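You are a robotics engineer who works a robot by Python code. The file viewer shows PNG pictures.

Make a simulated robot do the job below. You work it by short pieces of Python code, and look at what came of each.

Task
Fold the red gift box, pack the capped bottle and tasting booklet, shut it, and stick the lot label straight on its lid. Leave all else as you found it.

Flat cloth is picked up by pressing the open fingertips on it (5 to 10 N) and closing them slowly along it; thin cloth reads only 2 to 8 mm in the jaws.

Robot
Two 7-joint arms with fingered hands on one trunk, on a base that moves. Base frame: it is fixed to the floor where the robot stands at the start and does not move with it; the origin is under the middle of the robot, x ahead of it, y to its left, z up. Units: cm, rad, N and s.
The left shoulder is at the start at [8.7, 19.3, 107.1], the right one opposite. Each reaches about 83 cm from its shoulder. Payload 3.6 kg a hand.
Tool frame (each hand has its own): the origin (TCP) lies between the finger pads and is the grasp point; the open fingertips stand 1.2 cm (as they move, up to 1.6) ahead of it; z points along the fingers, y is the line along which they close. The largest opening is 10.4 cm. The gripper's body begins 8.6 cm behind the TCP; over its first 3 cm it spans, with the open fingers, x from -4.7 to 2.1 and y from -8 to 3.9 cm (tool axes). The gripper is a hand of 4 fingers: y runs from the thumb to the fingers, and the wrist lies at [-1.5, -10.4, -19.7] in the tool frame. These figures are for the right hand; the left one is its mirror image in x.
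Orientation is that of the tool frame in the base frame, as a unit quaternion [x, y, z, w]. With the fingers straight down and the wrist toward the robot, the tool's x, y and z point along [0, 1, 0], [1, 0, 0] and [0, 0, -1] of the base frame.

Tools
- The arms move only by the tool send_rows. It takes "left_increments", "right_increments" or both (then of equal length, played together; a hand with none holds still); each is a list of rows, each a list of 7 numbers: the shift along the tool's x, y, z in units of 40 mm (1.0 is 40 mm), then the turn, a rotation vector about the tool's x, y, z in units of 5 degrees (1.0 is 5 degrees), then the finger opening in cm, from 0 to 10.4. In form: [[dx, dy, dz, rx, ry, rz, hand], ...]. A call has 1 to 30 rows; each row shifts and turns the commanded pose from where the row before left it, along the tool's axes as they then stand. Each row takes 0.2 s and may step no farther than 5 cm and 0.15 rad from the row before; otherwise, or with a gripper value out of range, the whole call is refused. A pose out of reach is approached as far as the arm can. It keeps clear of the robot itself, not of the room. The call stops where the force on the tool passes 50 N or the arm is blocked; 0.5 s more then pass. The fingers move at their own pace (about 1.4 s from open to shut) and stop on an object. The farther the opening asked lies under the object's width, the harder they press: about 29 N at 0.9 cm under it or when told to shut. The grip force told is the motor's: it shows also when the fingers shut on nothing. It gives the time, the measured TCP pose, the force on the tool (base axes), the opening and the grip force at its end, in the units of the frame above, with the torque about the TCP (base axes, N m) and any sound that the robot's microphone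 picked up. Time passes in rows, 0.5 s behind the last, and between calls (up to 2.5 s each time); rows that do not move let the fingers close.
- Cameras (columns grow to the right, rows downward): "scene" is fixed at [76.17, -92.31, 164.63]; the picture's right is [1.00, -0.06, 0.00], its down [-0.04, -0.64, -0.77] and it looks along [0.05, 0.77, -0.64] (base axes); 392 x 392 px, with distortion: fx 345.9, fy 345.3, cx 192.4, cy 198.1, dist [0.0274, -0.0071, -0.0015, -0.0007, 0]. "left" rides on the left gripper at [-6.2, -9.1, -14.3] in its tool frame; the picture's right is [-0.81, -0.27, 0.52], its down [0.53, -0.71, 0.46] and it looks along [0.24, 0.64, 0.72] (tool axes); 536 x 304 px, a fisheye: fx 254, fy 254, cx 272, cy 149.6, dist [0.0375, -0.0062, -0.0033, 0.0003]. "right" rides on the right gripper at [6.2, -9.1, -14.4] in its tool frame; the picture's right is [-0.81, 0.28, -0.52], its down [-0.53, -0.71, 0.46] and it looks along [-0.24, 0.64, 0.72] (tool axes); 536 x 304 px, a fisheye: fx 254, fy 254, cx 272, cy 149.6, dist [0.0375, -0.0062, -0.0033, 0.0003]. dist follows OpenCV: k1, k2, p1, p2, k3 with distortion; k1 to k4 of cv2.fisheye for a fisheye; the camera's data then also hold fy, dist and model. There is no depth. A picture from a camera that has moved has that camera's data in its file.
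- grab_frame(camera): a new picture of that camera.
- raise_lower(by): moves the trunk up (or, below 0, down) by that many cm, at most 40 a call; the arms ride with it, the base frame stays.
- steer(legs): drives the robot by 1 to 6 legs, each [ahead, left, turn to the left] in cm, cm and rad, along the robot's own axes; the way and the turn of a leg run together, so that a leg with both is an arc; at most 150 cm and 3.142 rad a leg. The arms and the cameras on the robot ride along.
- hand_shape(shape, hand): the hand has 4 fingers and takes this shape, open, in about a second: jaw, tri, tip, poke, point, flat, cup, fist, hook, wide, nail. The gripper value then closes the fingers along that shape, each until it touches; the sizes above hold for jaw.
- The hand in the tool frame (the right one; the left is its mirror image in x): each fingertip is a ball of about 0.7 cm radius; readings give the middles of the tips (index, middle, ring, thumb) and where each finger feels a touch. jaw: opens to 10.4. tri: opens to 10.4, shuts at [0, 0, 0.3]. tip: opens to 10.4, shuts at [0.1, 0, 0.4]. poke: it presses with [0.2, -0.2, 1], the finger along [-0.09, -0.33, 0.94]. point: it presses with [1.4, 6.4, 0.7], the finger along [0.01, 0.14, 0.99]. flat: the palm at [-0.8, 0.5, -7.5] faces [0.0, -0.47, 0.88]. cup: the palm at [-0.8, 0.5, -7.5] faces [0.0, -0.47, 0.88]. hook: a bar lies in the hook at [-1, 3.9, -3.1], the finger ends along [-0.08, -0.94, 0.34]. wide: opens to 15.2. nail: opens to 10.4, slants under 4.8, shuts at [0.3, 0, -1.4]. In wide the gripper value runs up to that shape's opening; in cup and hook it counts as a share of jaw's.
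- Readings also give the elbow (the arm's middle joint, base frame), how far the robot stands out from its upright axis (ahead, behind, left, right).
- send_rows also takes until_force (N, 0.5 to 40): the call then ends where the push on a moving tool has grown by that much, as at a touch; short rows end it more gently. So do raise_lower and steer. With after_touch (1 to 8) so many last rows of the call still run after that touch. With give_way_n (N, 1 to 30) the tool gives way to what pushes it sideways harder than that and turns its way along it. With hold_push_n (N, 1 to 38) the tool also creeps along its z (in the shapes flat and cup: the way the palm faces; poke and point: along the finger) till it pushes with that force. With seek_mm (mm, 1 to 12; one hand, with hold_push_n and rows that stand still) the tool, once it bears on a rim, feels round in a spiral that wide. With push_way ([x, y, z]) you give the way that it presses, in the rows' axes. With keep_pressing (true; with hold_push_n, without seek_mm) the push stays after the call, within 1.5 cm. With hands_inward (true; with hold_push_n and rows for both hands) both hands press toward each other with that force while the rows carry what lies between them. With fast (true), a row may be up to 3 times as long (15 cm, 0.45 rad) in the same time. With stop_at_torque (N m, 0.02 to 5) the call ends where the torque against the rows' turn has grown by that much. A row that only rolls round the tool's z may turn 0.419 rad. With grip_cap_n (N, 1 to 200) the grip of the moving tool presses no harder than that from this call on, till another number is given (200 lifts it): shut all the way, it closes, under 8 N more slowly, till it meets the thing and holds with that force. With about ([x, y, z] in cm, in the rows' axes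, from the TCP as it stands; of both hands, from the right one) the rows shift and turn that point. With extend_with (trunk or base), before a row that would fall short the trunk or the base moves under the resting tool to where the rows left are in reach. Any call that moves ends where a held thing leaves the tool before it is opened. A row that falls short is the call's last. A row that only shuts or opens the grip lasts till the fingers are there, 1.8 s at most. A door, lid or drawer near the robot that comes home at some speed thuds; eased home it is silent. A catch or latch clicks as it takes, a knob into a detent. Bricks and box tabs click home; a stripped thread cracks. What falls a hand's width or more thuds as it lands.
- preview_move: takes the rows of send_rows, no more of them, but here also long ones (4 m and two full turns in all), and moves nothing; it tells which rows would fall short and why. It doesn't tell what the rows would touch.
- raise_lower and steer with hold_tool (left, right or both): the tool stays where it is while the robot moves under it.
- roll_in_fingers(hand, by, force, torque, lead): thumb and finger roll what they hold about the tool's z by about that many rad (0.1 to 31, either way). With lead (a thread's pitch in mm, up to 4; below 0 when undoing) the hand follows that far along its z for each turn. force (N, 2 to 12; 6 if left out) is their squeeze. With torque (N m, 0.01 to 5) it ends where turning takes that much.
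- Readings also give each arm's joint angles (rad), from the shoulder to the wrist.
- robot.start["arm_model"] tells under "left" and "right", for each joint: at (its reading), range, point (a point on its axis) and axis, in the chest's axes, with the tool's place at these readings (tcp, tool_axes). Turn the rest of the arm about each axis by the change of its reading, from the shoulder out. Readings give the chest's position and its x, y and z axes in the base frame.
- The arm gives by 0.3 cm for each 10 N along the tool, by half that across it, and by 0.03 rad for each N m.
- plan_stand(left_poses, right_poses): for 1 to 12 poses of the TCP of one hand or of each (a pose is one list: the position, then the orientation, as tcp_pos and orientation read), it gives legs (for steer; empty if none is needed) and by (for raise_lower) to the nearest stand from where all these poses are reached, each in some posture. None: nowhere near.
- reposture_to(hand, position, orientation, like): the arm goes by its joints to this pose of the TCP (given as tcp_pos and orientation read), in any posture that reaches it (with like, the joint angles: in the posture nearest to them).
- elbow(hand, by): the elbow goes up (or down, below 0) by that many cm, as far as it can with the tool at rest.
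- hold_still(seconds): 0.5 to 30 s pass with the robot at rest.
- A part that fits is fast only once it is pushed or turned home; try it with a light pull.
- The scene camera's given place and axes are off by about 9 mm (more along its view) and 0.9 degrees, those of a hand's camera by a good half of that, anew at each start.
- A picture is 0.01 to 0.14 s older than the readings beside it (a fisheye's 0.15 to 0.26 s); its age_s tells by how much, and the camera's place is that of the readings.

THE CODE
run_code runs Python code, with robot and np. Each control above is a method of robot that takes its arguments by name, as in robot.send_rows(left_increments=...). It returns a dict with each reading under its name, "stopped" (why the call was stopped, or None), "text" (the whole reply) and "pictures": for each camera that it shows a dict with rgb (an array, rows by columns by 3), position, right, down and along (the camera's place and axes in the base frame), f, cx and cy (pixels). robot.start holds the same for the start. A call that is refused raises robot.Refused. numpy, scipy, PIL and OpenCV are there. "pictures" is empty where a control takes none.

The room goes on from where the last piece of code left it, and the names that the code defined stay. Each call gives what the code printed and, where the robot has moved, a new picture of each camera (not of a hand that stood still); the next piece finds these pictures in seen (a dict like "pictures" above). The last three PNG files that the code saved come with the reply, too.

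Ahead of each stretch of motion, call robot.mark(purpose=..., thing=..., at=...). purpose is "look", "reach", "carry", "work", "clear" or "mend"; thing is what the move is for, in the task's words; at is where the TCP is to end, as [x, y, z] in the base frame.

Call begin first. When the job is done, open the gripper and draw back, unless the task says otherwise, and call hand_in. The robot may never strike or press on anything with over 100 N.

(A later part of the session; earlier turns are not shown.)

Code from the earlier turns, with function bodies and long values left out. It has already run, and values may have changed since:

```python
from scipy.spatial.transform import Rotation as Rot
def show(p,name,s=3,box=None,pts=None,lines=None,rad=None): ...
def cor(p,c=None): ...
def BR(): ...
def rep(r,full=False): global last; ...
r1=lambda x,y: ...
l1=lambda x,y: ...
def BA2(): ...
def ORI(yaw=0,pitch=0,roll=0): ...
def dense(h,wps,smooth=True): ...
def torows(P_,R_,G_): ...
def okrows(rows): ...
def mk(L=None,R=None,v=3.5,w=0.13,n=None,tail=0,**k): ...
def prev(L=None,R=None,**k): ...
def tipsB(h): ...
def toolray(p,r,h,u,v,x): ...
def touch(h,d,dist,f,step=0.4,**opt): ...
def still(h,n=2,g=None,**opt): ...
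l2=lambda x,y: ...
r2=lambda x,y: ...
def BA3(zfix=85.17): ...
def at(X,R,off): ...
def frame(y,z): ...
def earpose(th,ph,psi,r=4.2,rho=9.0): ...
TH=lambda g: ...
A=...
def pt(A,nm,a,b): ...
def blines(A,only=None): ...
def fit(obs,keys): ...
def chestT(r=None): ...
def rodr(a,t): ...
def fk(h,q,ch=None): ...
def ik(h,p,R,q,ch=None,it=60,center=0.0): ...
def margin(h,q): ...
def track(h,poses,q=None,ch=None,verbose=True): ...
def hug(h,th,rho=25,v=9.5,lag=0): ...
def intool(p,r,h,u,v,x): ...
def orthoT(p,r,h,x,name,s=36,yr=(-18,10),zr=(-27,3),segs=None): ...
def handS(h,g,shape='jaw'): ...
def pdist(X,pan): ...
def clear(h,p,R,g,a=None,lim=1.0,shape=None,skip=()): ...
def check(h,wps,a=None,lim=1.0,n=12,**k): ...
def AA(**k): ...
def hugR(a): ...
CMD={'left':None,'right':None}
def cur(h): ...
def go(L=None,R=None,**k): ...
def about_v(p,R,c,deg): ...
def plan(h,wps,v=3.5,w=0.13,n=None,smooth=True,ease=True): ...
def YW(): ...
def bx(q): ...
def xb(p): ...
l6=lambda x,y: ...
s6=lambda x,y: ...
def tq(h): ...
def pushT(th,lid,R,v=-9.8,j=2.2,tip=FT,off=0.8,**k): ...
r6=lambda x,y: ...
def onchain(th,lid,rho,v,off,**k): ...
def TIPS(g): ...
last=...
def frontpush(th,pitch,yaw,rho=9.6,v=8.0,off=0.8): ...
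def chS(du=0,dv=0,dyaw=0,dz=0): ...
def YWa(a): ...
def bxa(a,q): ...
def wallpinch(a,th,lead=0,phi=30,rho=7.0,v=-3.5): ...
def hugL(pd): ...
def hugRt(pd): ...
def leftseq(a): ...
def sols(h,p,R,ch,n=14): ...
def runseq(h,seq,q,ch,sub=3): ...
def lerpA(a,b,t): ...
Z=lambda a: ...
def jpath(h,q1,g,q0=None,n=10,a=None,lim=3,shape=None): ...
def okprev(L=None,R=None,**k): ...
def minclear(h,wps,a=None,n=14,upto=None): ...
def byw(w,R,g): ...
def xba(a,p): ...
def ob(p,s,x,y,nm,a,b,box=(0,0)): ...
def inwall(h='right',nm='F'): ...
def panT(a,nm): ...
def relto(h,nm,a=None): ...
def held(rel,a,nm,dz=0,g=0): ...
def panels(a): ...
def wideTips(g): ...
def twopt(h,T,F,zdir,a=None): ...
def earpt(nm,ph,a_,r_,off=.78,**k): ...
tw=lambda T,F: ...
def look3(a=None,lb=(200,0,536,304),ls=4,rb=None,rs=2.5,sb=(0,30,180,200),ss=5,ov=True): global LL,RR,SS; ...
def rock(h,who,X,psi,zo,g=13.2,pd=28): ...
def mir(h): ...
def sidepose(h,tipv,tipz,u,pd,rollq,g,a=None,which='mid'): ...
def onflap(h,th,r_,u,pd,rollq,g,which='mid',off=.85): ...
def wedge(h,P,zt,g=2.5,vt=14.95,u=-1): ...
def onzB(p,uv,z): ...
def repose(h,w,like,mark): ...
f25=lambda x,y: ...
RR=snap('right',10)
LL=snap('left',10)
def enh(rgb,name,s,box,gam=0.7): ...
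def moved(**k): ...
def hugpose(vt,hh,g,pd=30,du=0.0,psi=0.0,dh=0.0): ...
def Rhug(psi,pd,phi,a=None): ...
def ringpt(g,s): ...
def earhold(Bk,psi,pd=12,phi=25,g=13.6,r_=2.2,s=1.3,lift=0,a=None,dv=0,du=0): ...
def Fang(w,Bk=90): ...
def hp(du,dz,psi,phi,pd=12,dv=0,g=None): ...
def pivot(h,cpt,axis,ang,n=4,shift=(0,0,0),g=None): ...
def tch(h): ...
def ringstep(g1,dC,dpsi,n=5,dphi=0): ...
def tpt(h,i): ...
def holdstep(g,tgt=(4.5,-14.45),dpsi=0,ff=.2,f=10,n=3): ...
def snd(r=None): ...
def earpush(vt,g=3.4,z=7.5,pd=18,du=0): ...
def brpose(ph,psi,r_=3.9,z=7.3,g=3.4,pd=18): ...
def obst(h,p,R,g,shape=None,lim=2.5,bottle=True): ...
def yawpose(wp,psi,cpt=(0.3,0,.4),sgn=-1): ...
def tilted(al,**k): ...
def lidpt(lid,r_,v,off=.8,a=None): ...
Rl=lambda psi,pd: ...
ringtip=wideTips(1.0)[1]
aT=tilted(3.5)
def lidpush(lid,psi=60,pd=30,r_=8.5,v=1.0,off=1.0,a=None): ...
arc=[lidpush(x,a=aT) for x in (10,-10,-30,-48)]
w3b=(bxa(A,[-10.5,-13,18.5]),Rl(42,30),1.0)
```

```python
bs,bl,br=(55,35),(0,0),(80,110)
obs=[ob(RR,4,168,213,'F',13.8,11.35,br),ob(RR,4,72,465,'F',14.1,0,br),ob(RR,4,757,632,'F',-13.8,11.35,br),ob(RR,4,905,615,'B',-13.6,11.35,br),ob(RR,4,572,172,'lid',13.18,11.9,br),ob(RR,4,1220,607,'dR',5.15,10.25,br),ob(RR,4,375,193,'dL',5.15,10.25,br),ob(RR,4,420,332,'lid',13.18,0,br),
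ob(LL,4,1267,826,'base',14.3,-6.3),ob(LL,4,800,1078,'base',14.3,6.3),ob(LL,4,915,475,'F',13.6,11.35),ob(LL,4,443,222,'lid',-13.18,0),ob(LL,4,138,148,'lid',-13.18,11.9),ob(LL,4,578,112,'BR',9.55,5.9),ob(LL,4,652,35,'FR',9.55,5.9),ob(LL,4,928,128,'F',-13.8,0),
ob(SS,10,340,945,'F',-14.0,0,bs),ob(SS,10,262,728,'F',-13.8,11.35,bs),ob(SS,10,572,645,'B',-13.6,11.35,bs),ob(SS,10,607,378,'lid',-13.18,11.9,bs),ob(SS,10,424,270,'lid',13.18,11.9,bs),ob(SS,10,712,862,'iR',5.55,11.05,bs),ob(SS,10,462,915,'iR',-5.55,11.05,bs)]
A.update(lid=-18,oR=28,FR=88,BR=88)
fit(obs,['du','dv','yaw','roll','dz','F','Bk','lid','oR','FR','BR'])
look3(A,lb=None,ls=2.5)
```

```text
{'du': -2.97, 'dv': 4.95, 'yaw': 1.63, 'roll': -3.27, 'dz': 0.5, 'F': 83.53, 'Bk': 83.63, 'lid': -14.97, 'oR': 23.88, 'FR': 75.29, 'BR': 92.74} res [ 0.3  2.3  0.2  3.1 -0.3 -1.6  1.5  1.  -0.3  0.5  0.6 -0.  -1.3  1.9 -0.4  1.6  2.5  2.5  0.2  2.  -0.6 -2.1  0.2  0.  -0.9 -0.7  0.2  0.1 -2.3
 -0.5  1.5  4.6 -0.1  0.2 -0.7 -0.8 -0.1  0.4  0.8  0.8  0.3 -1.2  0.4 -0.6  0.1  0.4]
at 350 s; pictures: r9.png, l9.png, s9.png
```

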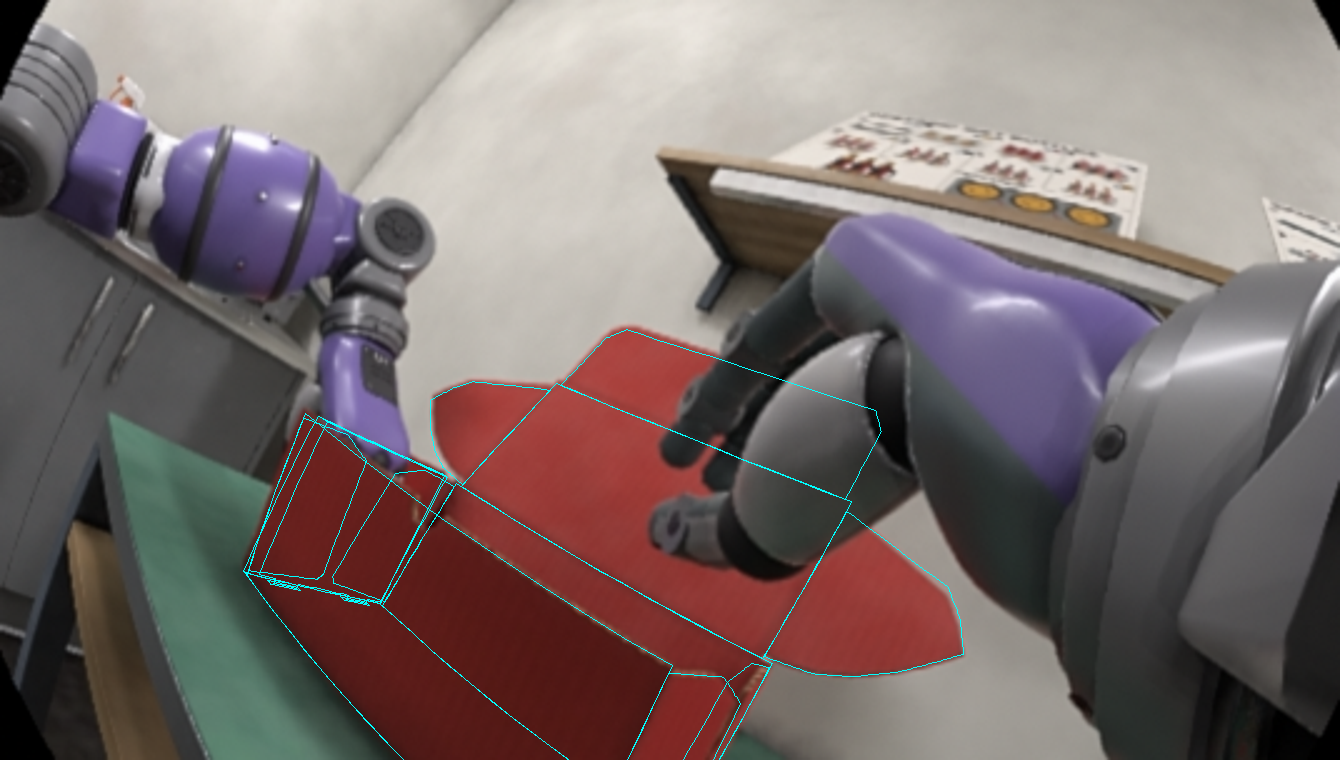

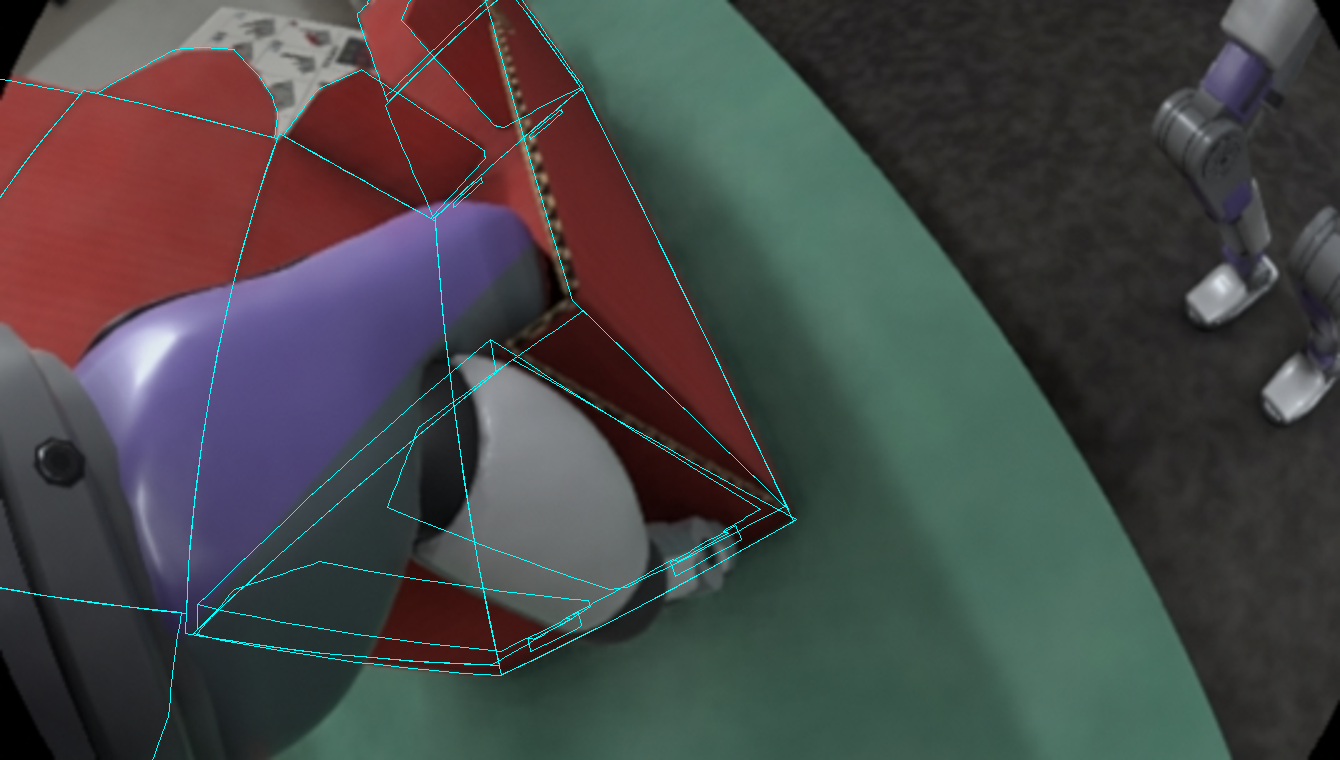

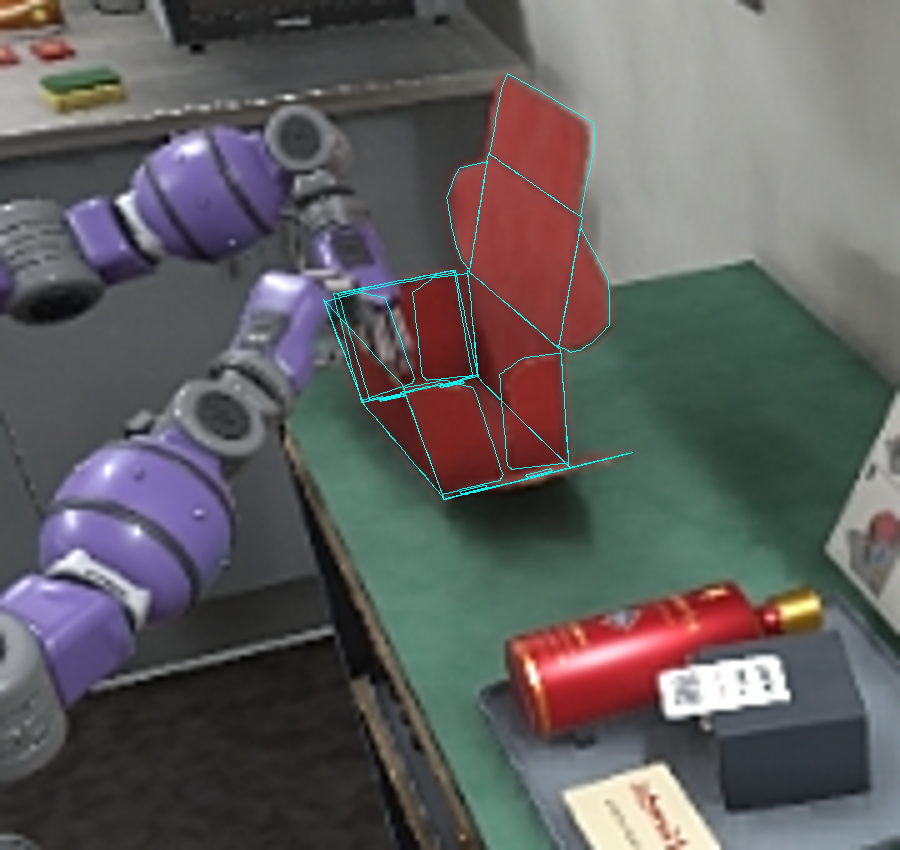

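```python
p,R=cur('left'); cpt=np.array([0.06,-0.83,3.0])
wl=pivot('left',cpt,[1,0,0],3.6,n=2)
r=go(L=[(*w,1.3) for w in wl],hold_push_n=16,keep_pressing=True,mark=('work','hold the box flat on the mat'))
A.update(roll=0,dz=0,dv=A['dv']+0.0)
U0=-2.8
pre2=yawpose(onflap('right',20,19.5,-11,14,10,0.8),30); und=yawpose(onflap('right',21,19.5,U0,13,5,0.8),22)
m2=(bxa(A,[-13,-27,13]),Rot.from_euler('z',-33,degrees=True)*sidepose('right',20,10,0,22,45,1)[1],1.0)
check('right',[m2,pre2,und],A,lim=1.5,n=16); print(okprev(R=[m2,pre2,und]), obst('right',*pre2),obst('right',*und))
look3(A,lb=None,ls=2.5)
```

```text
t 351.2 stopped: None
left B [-8.05 18.69 88.  ] z [ 0.01  0.08 -1.  ] y [ 0.02 -1.   -0.08] F [ 0.38  0.81 17.9 ] w 0.9 g 19.1 q [1.843, 0.471, -0.714, 0.942, 1.44, -1.717, -1.183]
right B [-14.37  -7.7  103.41] z [ 0.59  0.64 -0.5 ] y [0.34 0.36 0.87] F [ 0.31 -0.04  0.  ] w 1.15 g 0.1 q [1.566, 1.077, -0.955, 2.087, 0.592, -0.096, 0.771]
  | left_still pressing with: 16
  | left_touch: [[-0.56, 0.46, 0.31], [1.15, 0.37, 0.24], [2.73, 0.4, 0.01], [0.17, -0.49, 0.24]]
  | left joints allow a turn about the tool's z of: [0.349, -3.665]
  | stops so far: 1, the hardest at 55 N
0 [-14.37  -7.7  103.41] err 0.0 mar 0.43 {}
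1 [-14.67 -10.29 102.89] err 0.0 mar 0.42 {}
2 [-14.89 -12.74 102.28] err 0.0 mar 0.43 {}
3 [-15.04 -15.04 101.59] err 0.0 mar 0.44 {}
4 [-15.13 -17.16 100.84] err 0.0 mar 0.46 {}
5 [-15.18 -19.09 100.02] err 0.0 mar 0.48 {}
6 [-15.19 -20.82  99.15] err 0.0 mar 0.50 {}
7 [-15.2  -22.31  98.24] err 0.0 mar 0.52 {}
8 [-15.15 -23.71  97.07] err 0.0 mar 0.54 {}
9 [-14.98 -25.12  95.53] err 0.0 mar 0.57 {}
10 [-14.7  -26.43  93.88] err 0.0 mar 0.61 {}
11 [-14.32 -27.51  92.37] err 0.0 mar 0.65 {}
12 [-13.82 -28.25  91.26] err 0.0 mar 0.68 {}
13 [-13.22 -28.53  90.82] err 0.0 mar 0.69 {}
14 [-11.61 -28.52  90.84] err 0.0 mar 0.78 {}
15 [ -8.57 -28.43  90.92] err 0.0 mar 0.84 {'iR:indextip': 1.1, 'iR:index': 1.4}
16 [ -4.97 -28.2   91.14] err 0.0 mar 0.66 {'iR:indextip': 0.8, 'iR:index': 1.3, 'iR:thumbtip': 1.3, 'iR:thumb': 1.4}
(True, 15, 'every row is in reach') {} {'tray:flange': 2.4, 'bottle:flange': 1.0}
at 351 s; pictures: scene, left, r9.png, l9.png, s9.png
```

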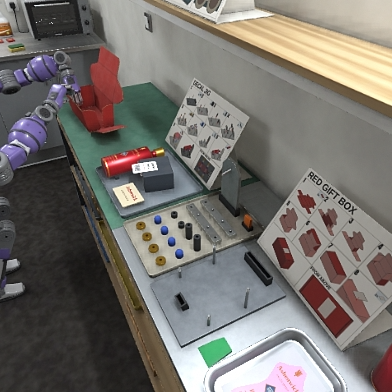

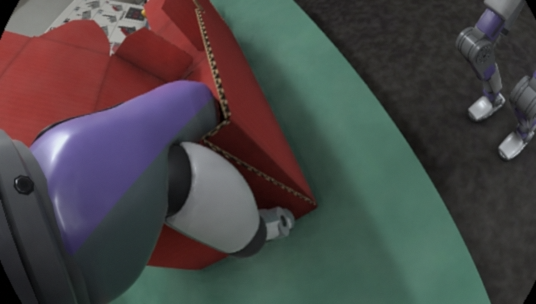

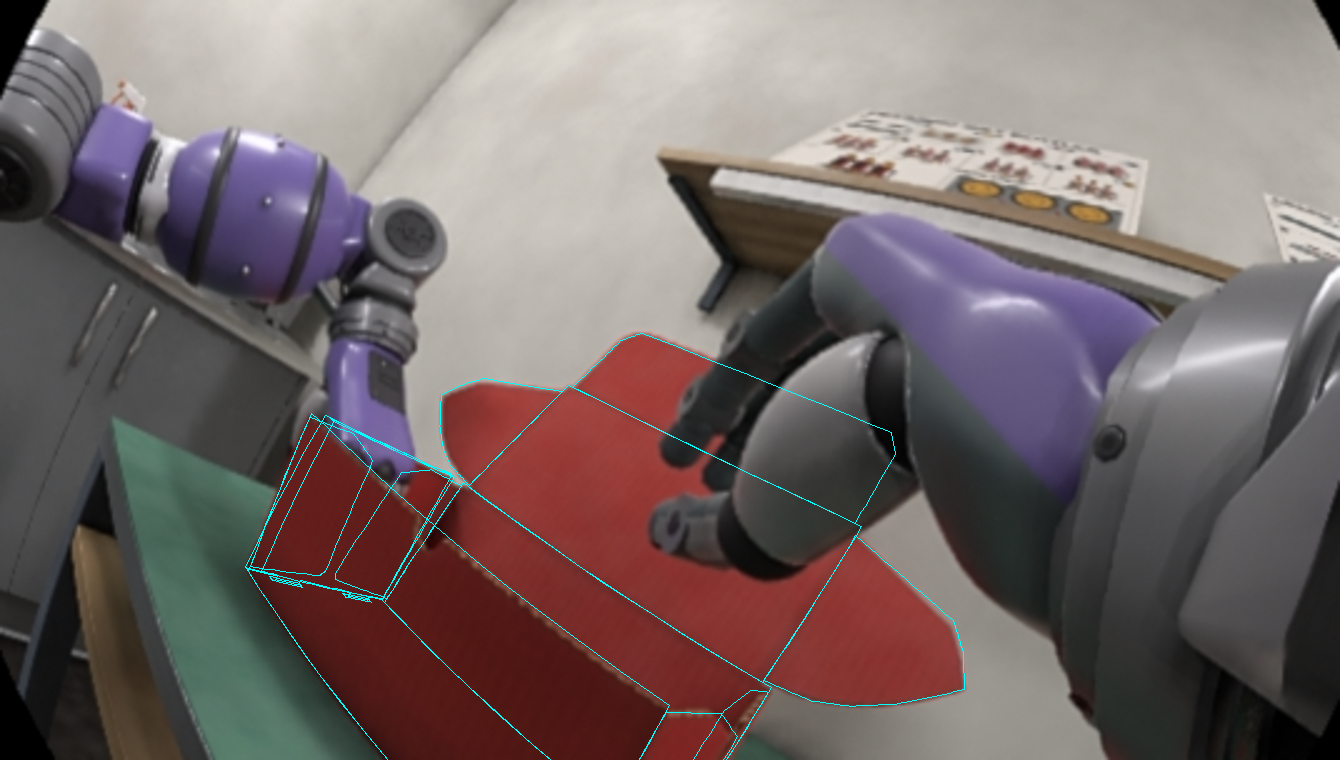

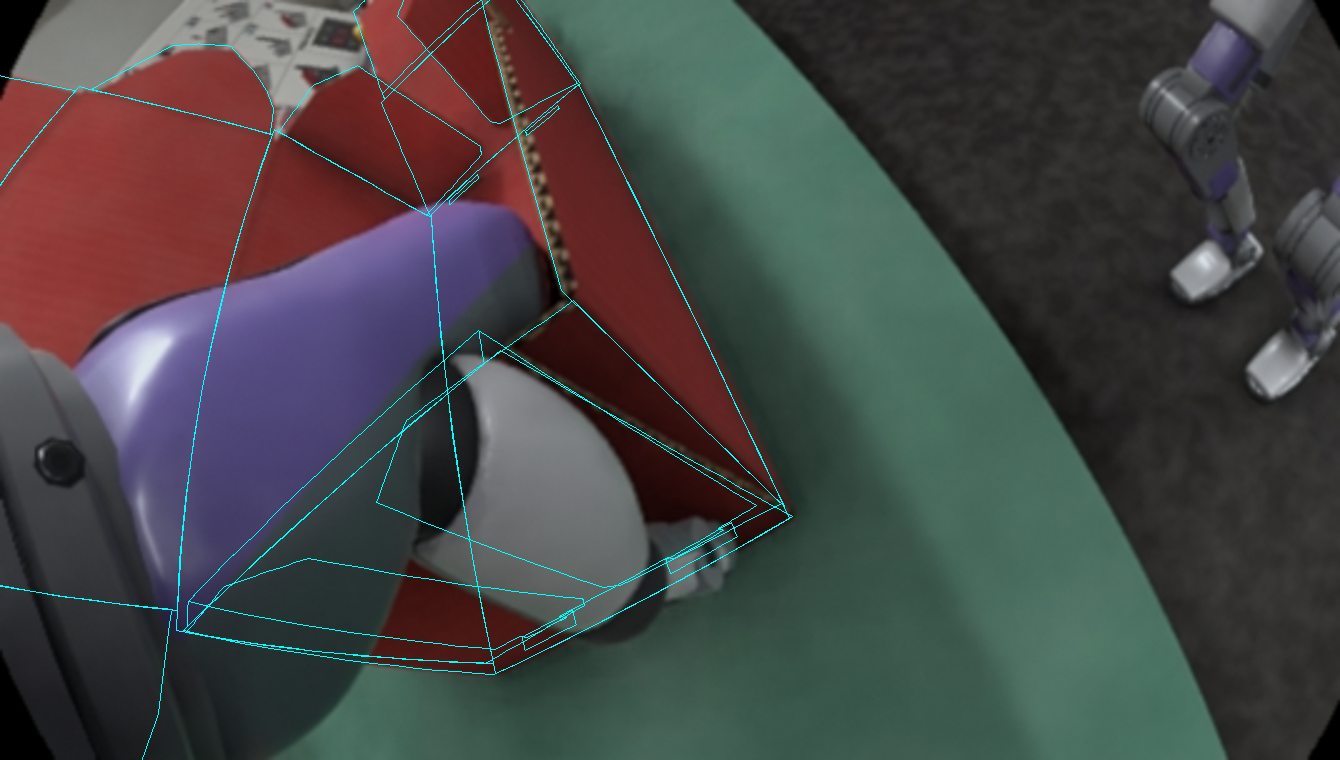

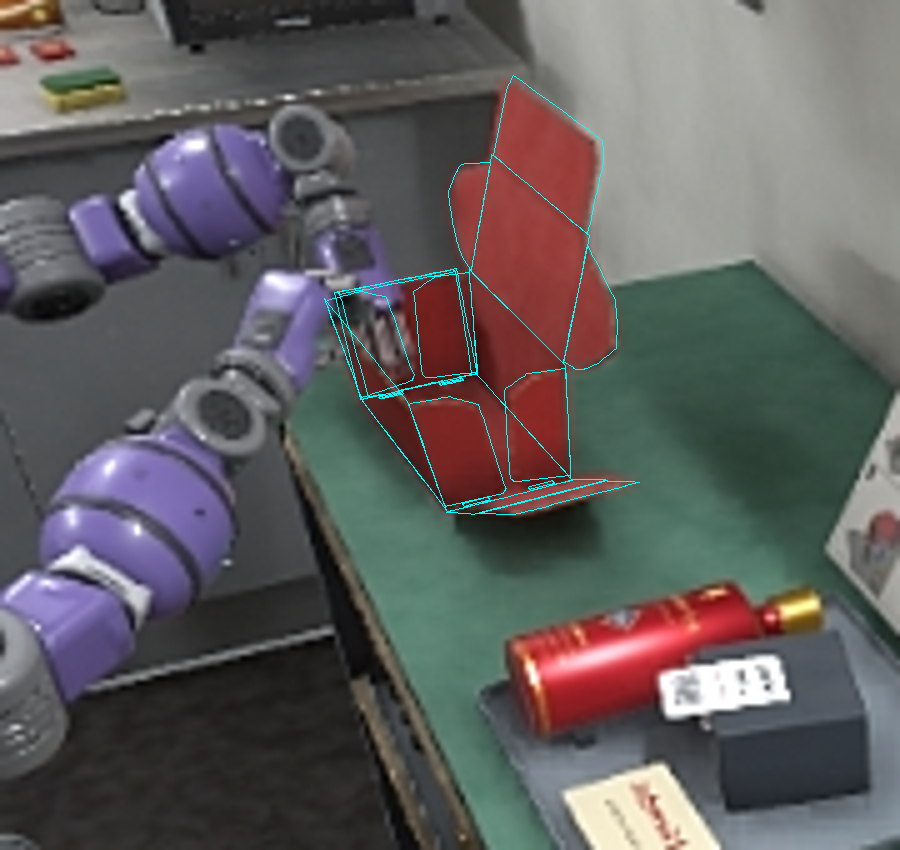

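```python
U0=-3.3
und=yawpose(onflap('right',21,19.5,U0,13,5,0.8),28)
raise_=[yawpose(onflap('right',33,18,U0,14,8,1.0),22),yawpose(onflap('right',45,16.5,U0,15,15,1.6),12),yawpose(onflap('right',62,13,U0,22,50,2.2,'T'),4),onflap('right',77,10.5,U0,27,75,2.5,'T'),onflap('right',87,10,U0,30,90,2.5,'T')]
print([obst('right',*w) for w in [und]+raise_[:2]],okprev(R=[m2,pre2,und]+raise_))
r=go(R=[m2,pre2,und],v=3.5,mark=('reach','right side flap of the box','R'))
if not r['stopped']:
    r=go(R=raise_,v=3,mark=('work','fold the right side wall up','R'),until_force=6)
print(tch('right'))
look3(AA(oR=88,FR=90,BR=90),lb=None,ls=2.5)
```

```text
[{}, {}, {}] (False, 28, 'right hand would fall short: row 26, 27 (row 26: the arm is stretched; short by 0.3 cm and 0.052 rad; the last pose is in reach with the trunk moved by -5.0 cm; with extend_with the robot looks for a place from which the rows are in reach)')
t 354.5 stopped: None
left B [-8.06 18.68 87.99] z [ 0.02  0.08 -1.  ] y [ 0.02 -1.   -0.08] F [ 1.58 -0.41 16.5 ] w 0.9 g 19.3 q [1.843, 0.471, -0.714, 0.944, 1.438, -1.717, -1.183]
right B [ -5.39 -28.33  91.29] z [ 0.43  0.87 -0.23] y [ 0.9  -0.42  0.09] F [ 0.56  0.73 -0.2 ] w 0.99 g 0.0 q [1.689, 1.201, -1.386, 1.513, 0.559, 0.209, 2.18]
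  | left_still pressing with: 16
  | left_touch: [[-0.56, 0.41, 0.25], [1.14, 0.37, 0.26], [2.74, 0.37, 0.01], [0.06, -0.54, 0.22]]
  | right joints allow a turn about the tool's z of: [0.175, -1.222]
  | stops so far: 1, the hardest at 55 N
t 362.8 stopped: None
left B [-8.07 18.7  87.95] z [ 0.02  0.08 -1.  ] y [ 0.02 -1.   -0.08] F [ 1.19  0.88 15.6 ] w 0.9 g 20.1 q [1.841, 0.471, -0.714, 0.944, 1.44, -1.717, -1.185]
right B [ -5.66 -11.26  97.12] z [-0.02  0.88 -0.47] y [0.16 0.47 0.87] F [ 0.59 -2.27  0.5 ] w 2.61 g 0.0 q [1.969, 0.379, -1.45, 0.3, 0.044, 1.607, 1.567]
  | left_still pressing with: 16
  | left_touch: [[-0.57, 0.45, 0.32], [1.09, 0.4, 0.27], [2.76, 0.38, -0.04], [0.08, -0.44, 0.16]]
  | right_touch: [[0.98, 1.94, 1.17], -, -, -]
  | right hand out of reach, approached as far as the arm can: row 15 (row 15: the arm is stretched; short by 0.6 cm and 0.087 rad)
  | right joints allow a turn about the tool's z of: [0.0, 0.0]
  | stops so far: 1, the hardest at 55 N
right touch [ -3.78 -14.11  13.23]
[[-3.38, -14.85, 13.49], [-1.69, -14.96, 13.39], [-0.06, -15.45, 13.25], [-3.55, -16.71, 9.98]]
None
at 363 s; pictures: scene, right, r9.png, l9.png, s9.png
```

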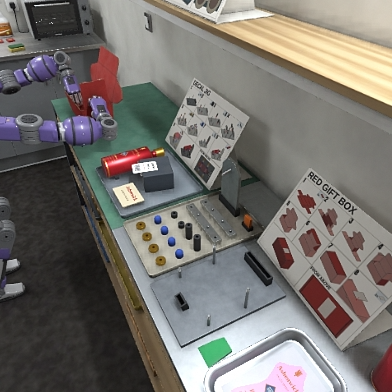

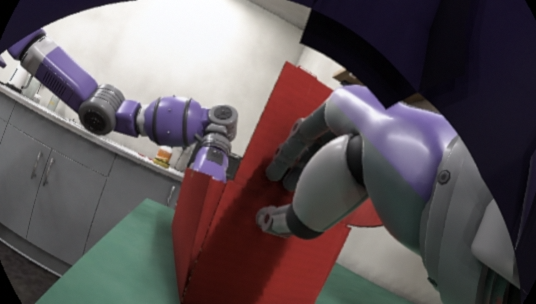

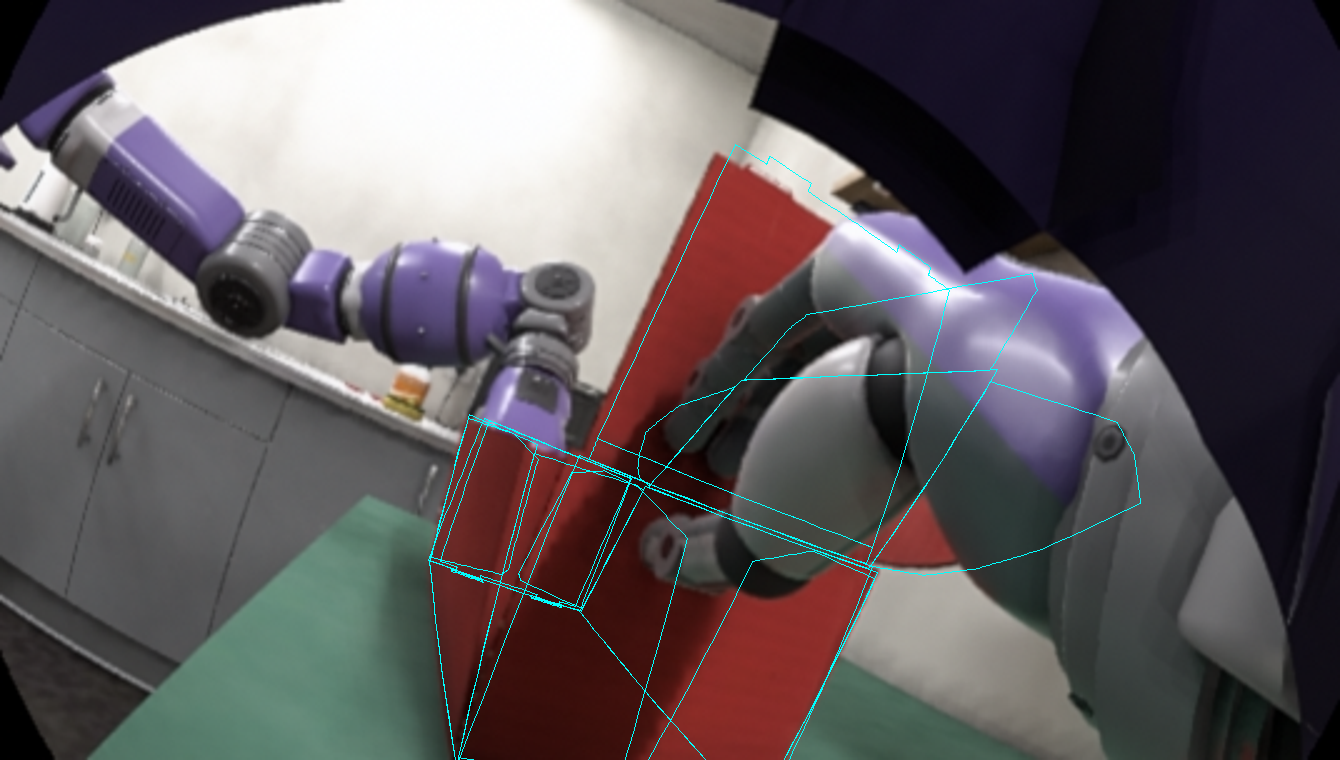

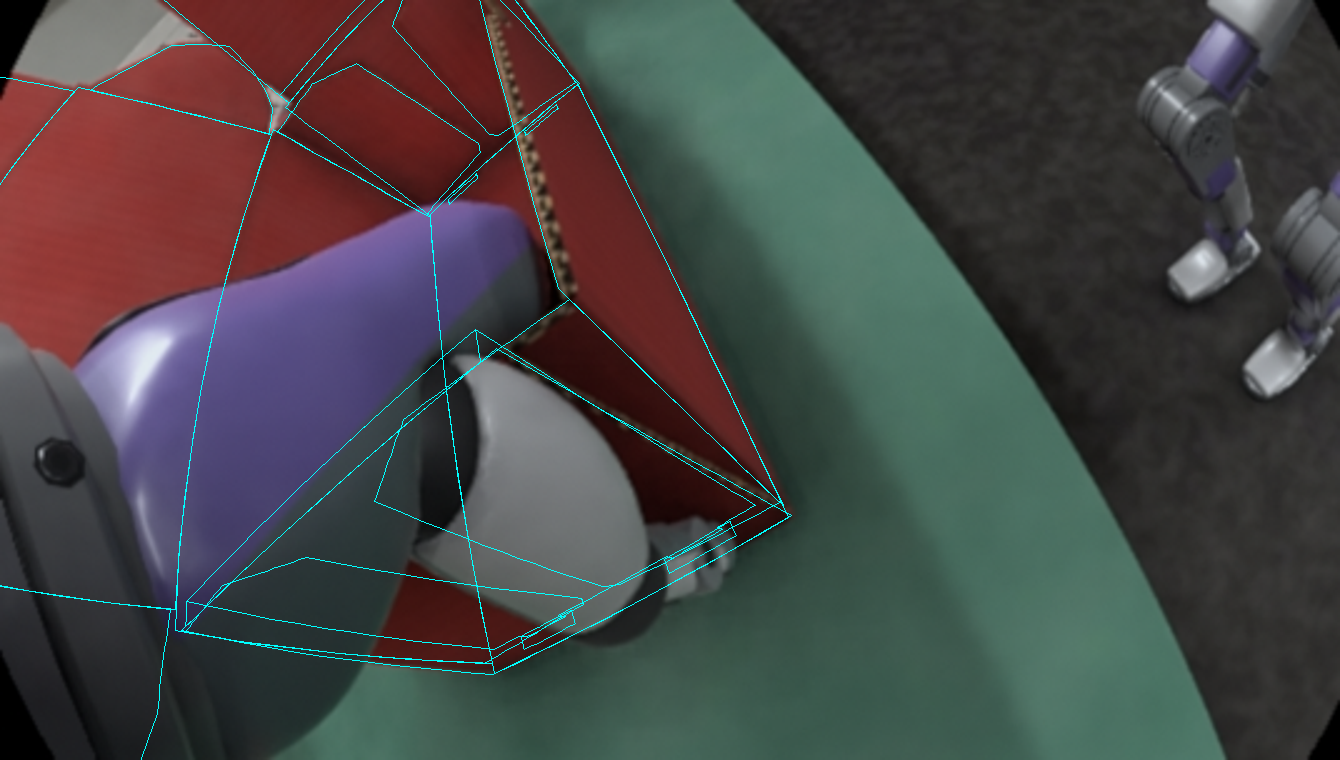

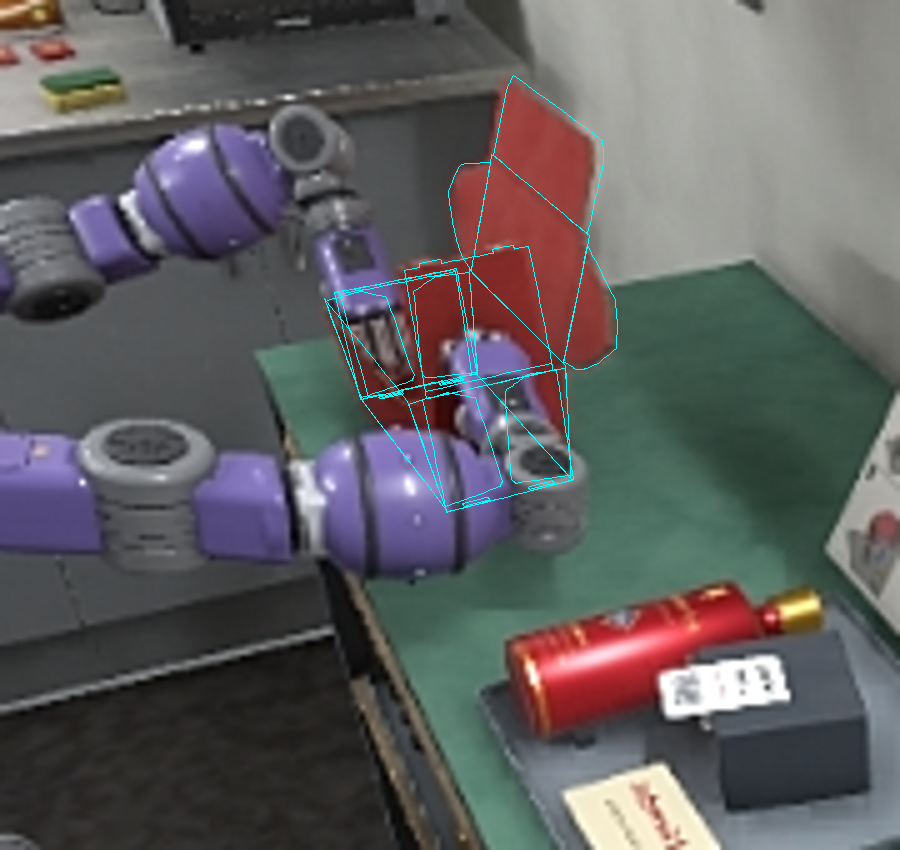

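```python
CMD['right']=None; CMD['left']=None
print([l for l in last['text'].split('\n') if any(k in l for k in('robot x','stands out','trunk','chest'))])
roll_=[wedge('right',55,10.3,3.2,14.95,U0),wedge('right',41,10.1,3.2,15.0,U0),wedge('right',28,9.6,3.2,15.4,U0),wedge('right',17,9.5,3.2,15.9,U0),wedge('right',13,8.3,3.2,15.7,U0),wedge('right',9,7,3.2,15.4,U0),wedge('right',5,5.8,3.2,15.4,U0),wedge('right',3,4.5,3.3,15.7,U0),wedge('right',0,4.4,.3,14.8,U0)]
for h in('left','right'):
    p,R=cur(h); q=np.array(last[h+'_joint angles'])
    for d in np.arange(2,14.1,2):
        q,e=ik(h,p-[d,0,0],R,q,center=.15,it=40); print(h,d,'err %.2f mar %.2f'%(e,margin(h,q)),q.round(2),fk(h,q)[2][3].round(0))
        if h=='right' and d==12: q12=q.copy()
q=q12
for w in roll_:
    q,e=ik('right',w[0]-[12,0,0],w[1],q,center=.15,it=40); print('err %.2f mar %.2f'%(e,margin('right',q)),q.round(2))
print(BR().as_euler('xyz',degrees=True))
```

```text
['trunk travel left (down, up): [-30.4, 23.3]', 'robot x, y, heading: [-23.98, 39.5, 0.433]', 'stands out: [70.8, 28.4, 39.7, 39.8]', 'chest position: [-17.67, 42.16, 108.56]', 'chest axes: [[0.7537, 0.3449, -0.5594], [-0.4158, 0.9094, 0.0005], [0.5089, 0.2323, 0.8289]]']
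left 2.0 err 0.00 mar 0.42 [ 1.89  0.62 -0.97  1.11  1.68 -1.58 -1.1 ] [-36.  35. 102.]
left 4.0 err 0.00 mar 0.49 [ 1.91  0.71 -1.08  1.25  1.77 -1.51 -1.05] [-38.  38. 102.]
left 6.0 err 0.00 mar 0.54 [ 1.91  0.78 -1.12  1.37  1.81 -1.47 -0.99] [-39.  39. 103.]
left 8.0 err 0.00 mar 0.57 [ 1.9   0.85 -1.13  1.48  1.82 -1.44 -0.95] [-40.  41. 103.]
left 10.0 err 0.00 mar 0.59 [ 1.88  0.9  -1.13  1.59  1.83 -1.42 -0.9 ] [-42.  42. 103.]
left 12.0 err 0.00 mar 0.61 [ 1.86  0.96 -1.12  1.69  1.84 -1.4  -0.86] [-43.  43. 103.]
left 14.0 err 0.00 mar 0.63 [ 1.84  1.01 -1.11  1.78  1.84 -1.38 -0.82] [-44.  44. 103.]
right 2.0 err 0.00 mar 0.60 [ 1.9   0.57 -1.34  0.7  -0.04  1.41  1.58] [-36. -34. 101.]
right 4.0 err 0.00 mar 0.70 [ 1.85  0.67 -1.28  0.91 -0.07  1.31  1.6 ] [-38. -37. 100.]
right 6.0 err 0.00 mar 0.77 [ 1.8   0.75 -1.24  1.07 -0.09  1.23  1.61] [-40. -39. 100.]
right 8.0 err 0.00 mar 0.83 [ 1.76  0.83 -1.21  1.21 -0.09  1.17  1.61] [-41. -40.  99.]
right 10.0 err 0.00 mar 0.89 [ 1.72  0.89 -1.19  1.33 -0.09  1.12  1.6 ] [-43. -42.  99.]
right 12.0 err 0.00 mar 0.93 [ 1.68  0.95 -1.18  1.44 -0.08  1.07  1.59] [-45. -43.  99.]
right 14.0 err 0.00 mar 0.97 [ 1.65  1.01 -1.16  1.54 -0.07  1.03  1.58] [-46. -44.  99.]
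err 0.00 mar 0.88 [ 1.78  0.89 -1.2   1.42 -0.22  1.12  1.59]
err 0.00 mar 0.92 [ 1.93  0.89 -1.29  1.48 -0.44  1.09  1.78]
err 0.00 mar 0.90 [ 2.05  0.87 -1.36  1.51 -0.65  1.11  1.96]
err 0.00 mar 0.83 [ 2.14  0.83 -1.41  1.52 -0.82  1.16  2.11]
err 0.00 mar 0.83 [ 2.14  0.8  -1.41  1.53 -0.89  1.17  2.16]
err 0.00 mar 0.80 [ 2.14  0.78 -1.43  1.54 -0.97  1.17  2.2 ]
err 0.00 mar 0.76 [ 2.14  0.75 -1.45  1.55 -1.03  1.18  2.24]
err 0.00 mar 0.75 [ 2.13  0.75 -1.46  1.55 -1.08  1.18  2.25]
err 0.00 mar 0.72 [ 2.14  0.74 -1.47  1.55 -1.11  1.21  2.28]
[ 0.    0.   25.12]
at 363 s; pictures: none, as the robot has not moved
```

```python
robot.mark(purpose='work',thing='right side wall of the box',at=[round(float(x),1) for x in last['right_tcp_pos']])
r=rep(robot.steer(legs=[[12,0,0]],hold_tool='both'))
print([l for l in last['text'].split('\n') if any(k in l for k in('robot x','stands out','trunk','chest'))])
print(tch('right'))
look3(AA(oR=90,FR=90,BR=90),lb=None,ls=2.5)
```

```text
t 366.3 stopped: None
left B [-8.03 18.7  87.99] z [ 0.02  0.08 -1.  ] y [ 0.03 -1.   -0.08] F [ 2.34 -0.43 14.9 ] w 0.92 g 19.9 q [1.524, 0.756, -0.572, 1.684, 1.573, -1.714, -0.819]
right B [ -5.71 -11.21  97.07] z [-0.02  0.88 -0.47] y [0.16 0.47 0.87] F [ 0.72 -1.77  0.4 ] w 2.63 g 0.0 q [1.85, 0.979, -1.433, 1.447, 0.093, 1.07, 1.475]
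  | left_still pressing with: 16
  | left_touch: [[-0.61, 0.29, 0.28], [1.12, 0.33, 0.28], [2.73, 0.37, -0.03], [0.11, -0.46, 0.09]]
  | right_touch: [[1.05, 1.95, 1.22], -, -, -]
  | stops so far: 1, the hardest at 55 N
['trunk travel left (down, up): [-30.4, 23.2]', 'robot x, y, heading: [-13.43, 44.4, 0.434]', 'stands out: [59.0, 28.4, 47.3, 50.2]', 'chest position: [-6.84, 47.17, 108.64]', 'chest axes: [[0.7533, 0.346, -0.5593], [-0.417, 0.9089, 0.0006], [0.5085, 0.2328, 0.829]]']
right touch [ -3.9  -14.01  13.18]
[[-3.48, -14.89, 13.51], [-1.75, -14.91, 13.34], [-0.11, -15.4, 13.19], [-3.6, -16.66, 9.93]]
None
at 366 s; pictures: scene, r9.png, l9.png, s9.png
```

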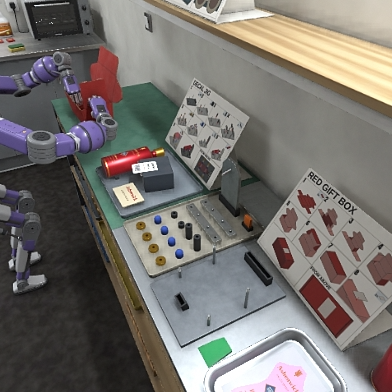

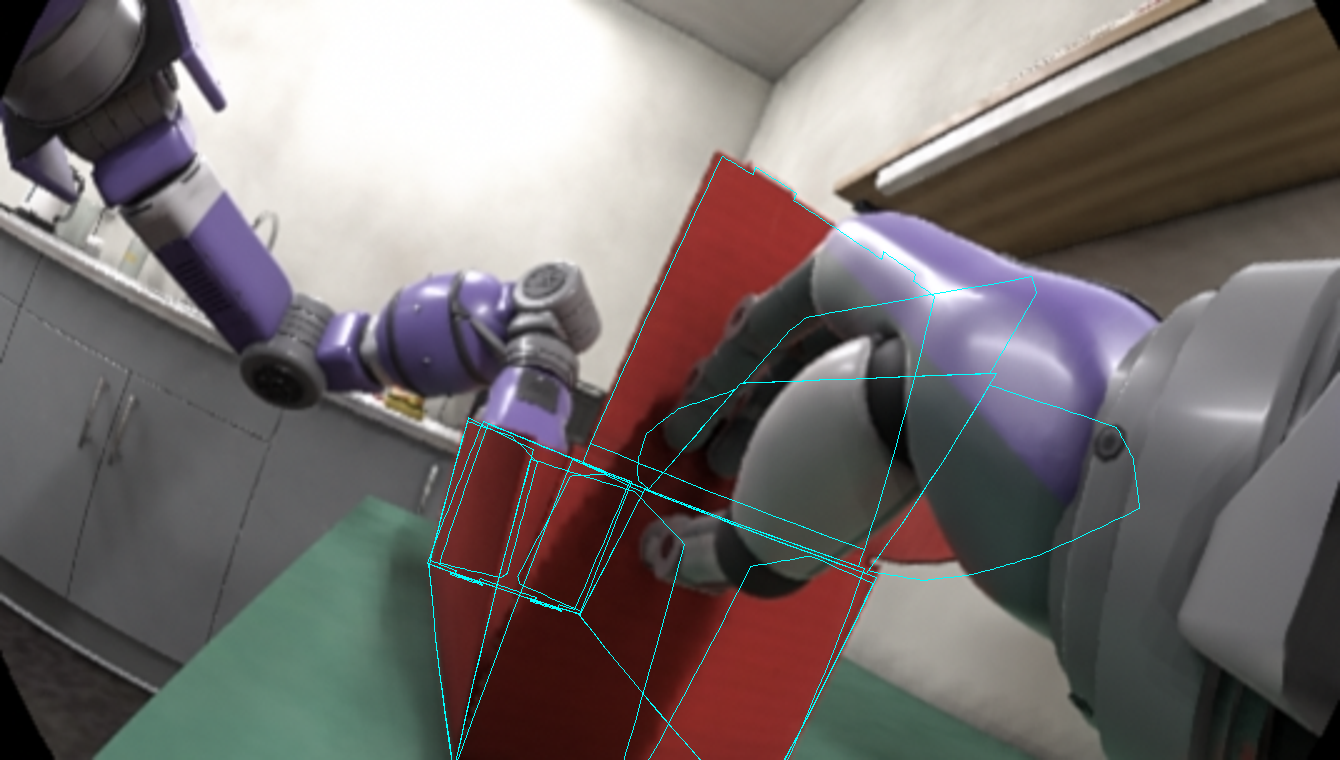

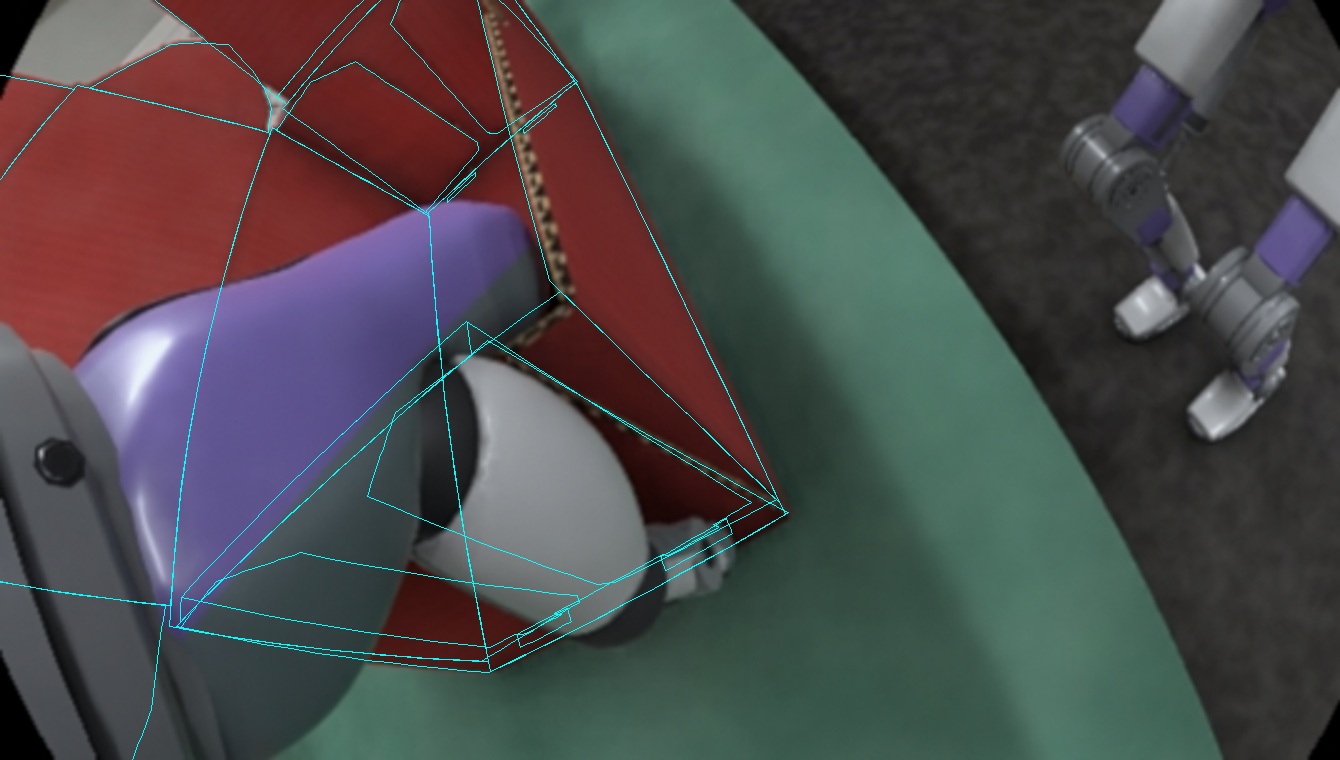

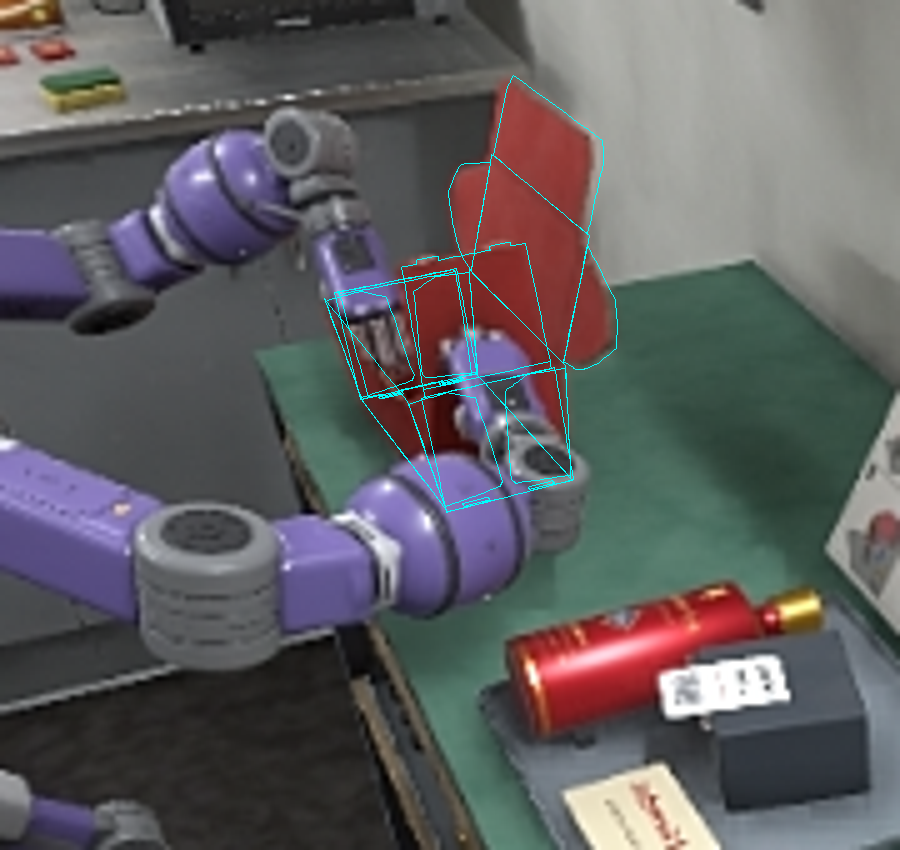

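```python
U0=-2.5
roll_=[wedge('right',55,10.3,3.2,15.1,-3.2),wedge('right',41,10.1,3.2,15.1,-2.9),wedge('right',28,9.6,3.2,15.4,U0),wedge('right',17,9.5,3.2,15.9,U0)]
ok=okprev(R=roll_); print(ok)
if ok[0]:
    r=go(R=roll_,v=2,w=.1,mark=('work','roll the right inner wall over the ears','R'),until_force=14)
    print(tch('right'))
    look3(AA(oR=90,sR=75,iR=75,FR=90,BR=90),lb=None,ls=2.5)
```

```text
(True, 9, 'every row is in reach')
t 369.3 stopped: None
left B [-8.13 18.62 87.8 ] z [ 0.01  0.09 -1.  ] y [ 0.03 -1.   -0.09] F [ 3.14 -2.02 16.5 ] w 0.85 g 16.7 q [1.527, 0.754, -0.579, 1.686, 1.566, -1.717, -0.812]
right B [-5.09 -8.79 95.94] z [-0.01  0.29 -0.96] y [-0.03  0.96  0.29] F [-0.91  0.65  4.7 ] w 3.39 g 0.1 q [2.367, 0.801, -1.744, 1.477, -0.581, 1.07, 1.957]
  | left_still pressing with: 16
  | left_touch: [[-0.43, 0.4, 0.29], [1.06, 0.44, 0.25], [2.71, 0.29, -0.07], [0.09, -0.56, 0.17]]
  | right_touch: [[0.57, 1.82, 0.76], [-1.21, 2.28, 1.2], -, -]
  | right joints allow a turn about the tool's z of: [0.873, -5.411]
  | stops so far: 1, the hardest at 55 N
right touch [ -3.08 -11.71  10.58]
right touch [ -1.3  -11.14  10.29]
[[-3.16, -11.36, 11.08], [-1.4, -11.31, 11.06], [0.28, -11.34, 11.53], [-2.52, -15.84, 9.73]]
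None
at 370 s; pictures: scene, right, r9.png, l9.png, s9.png
```

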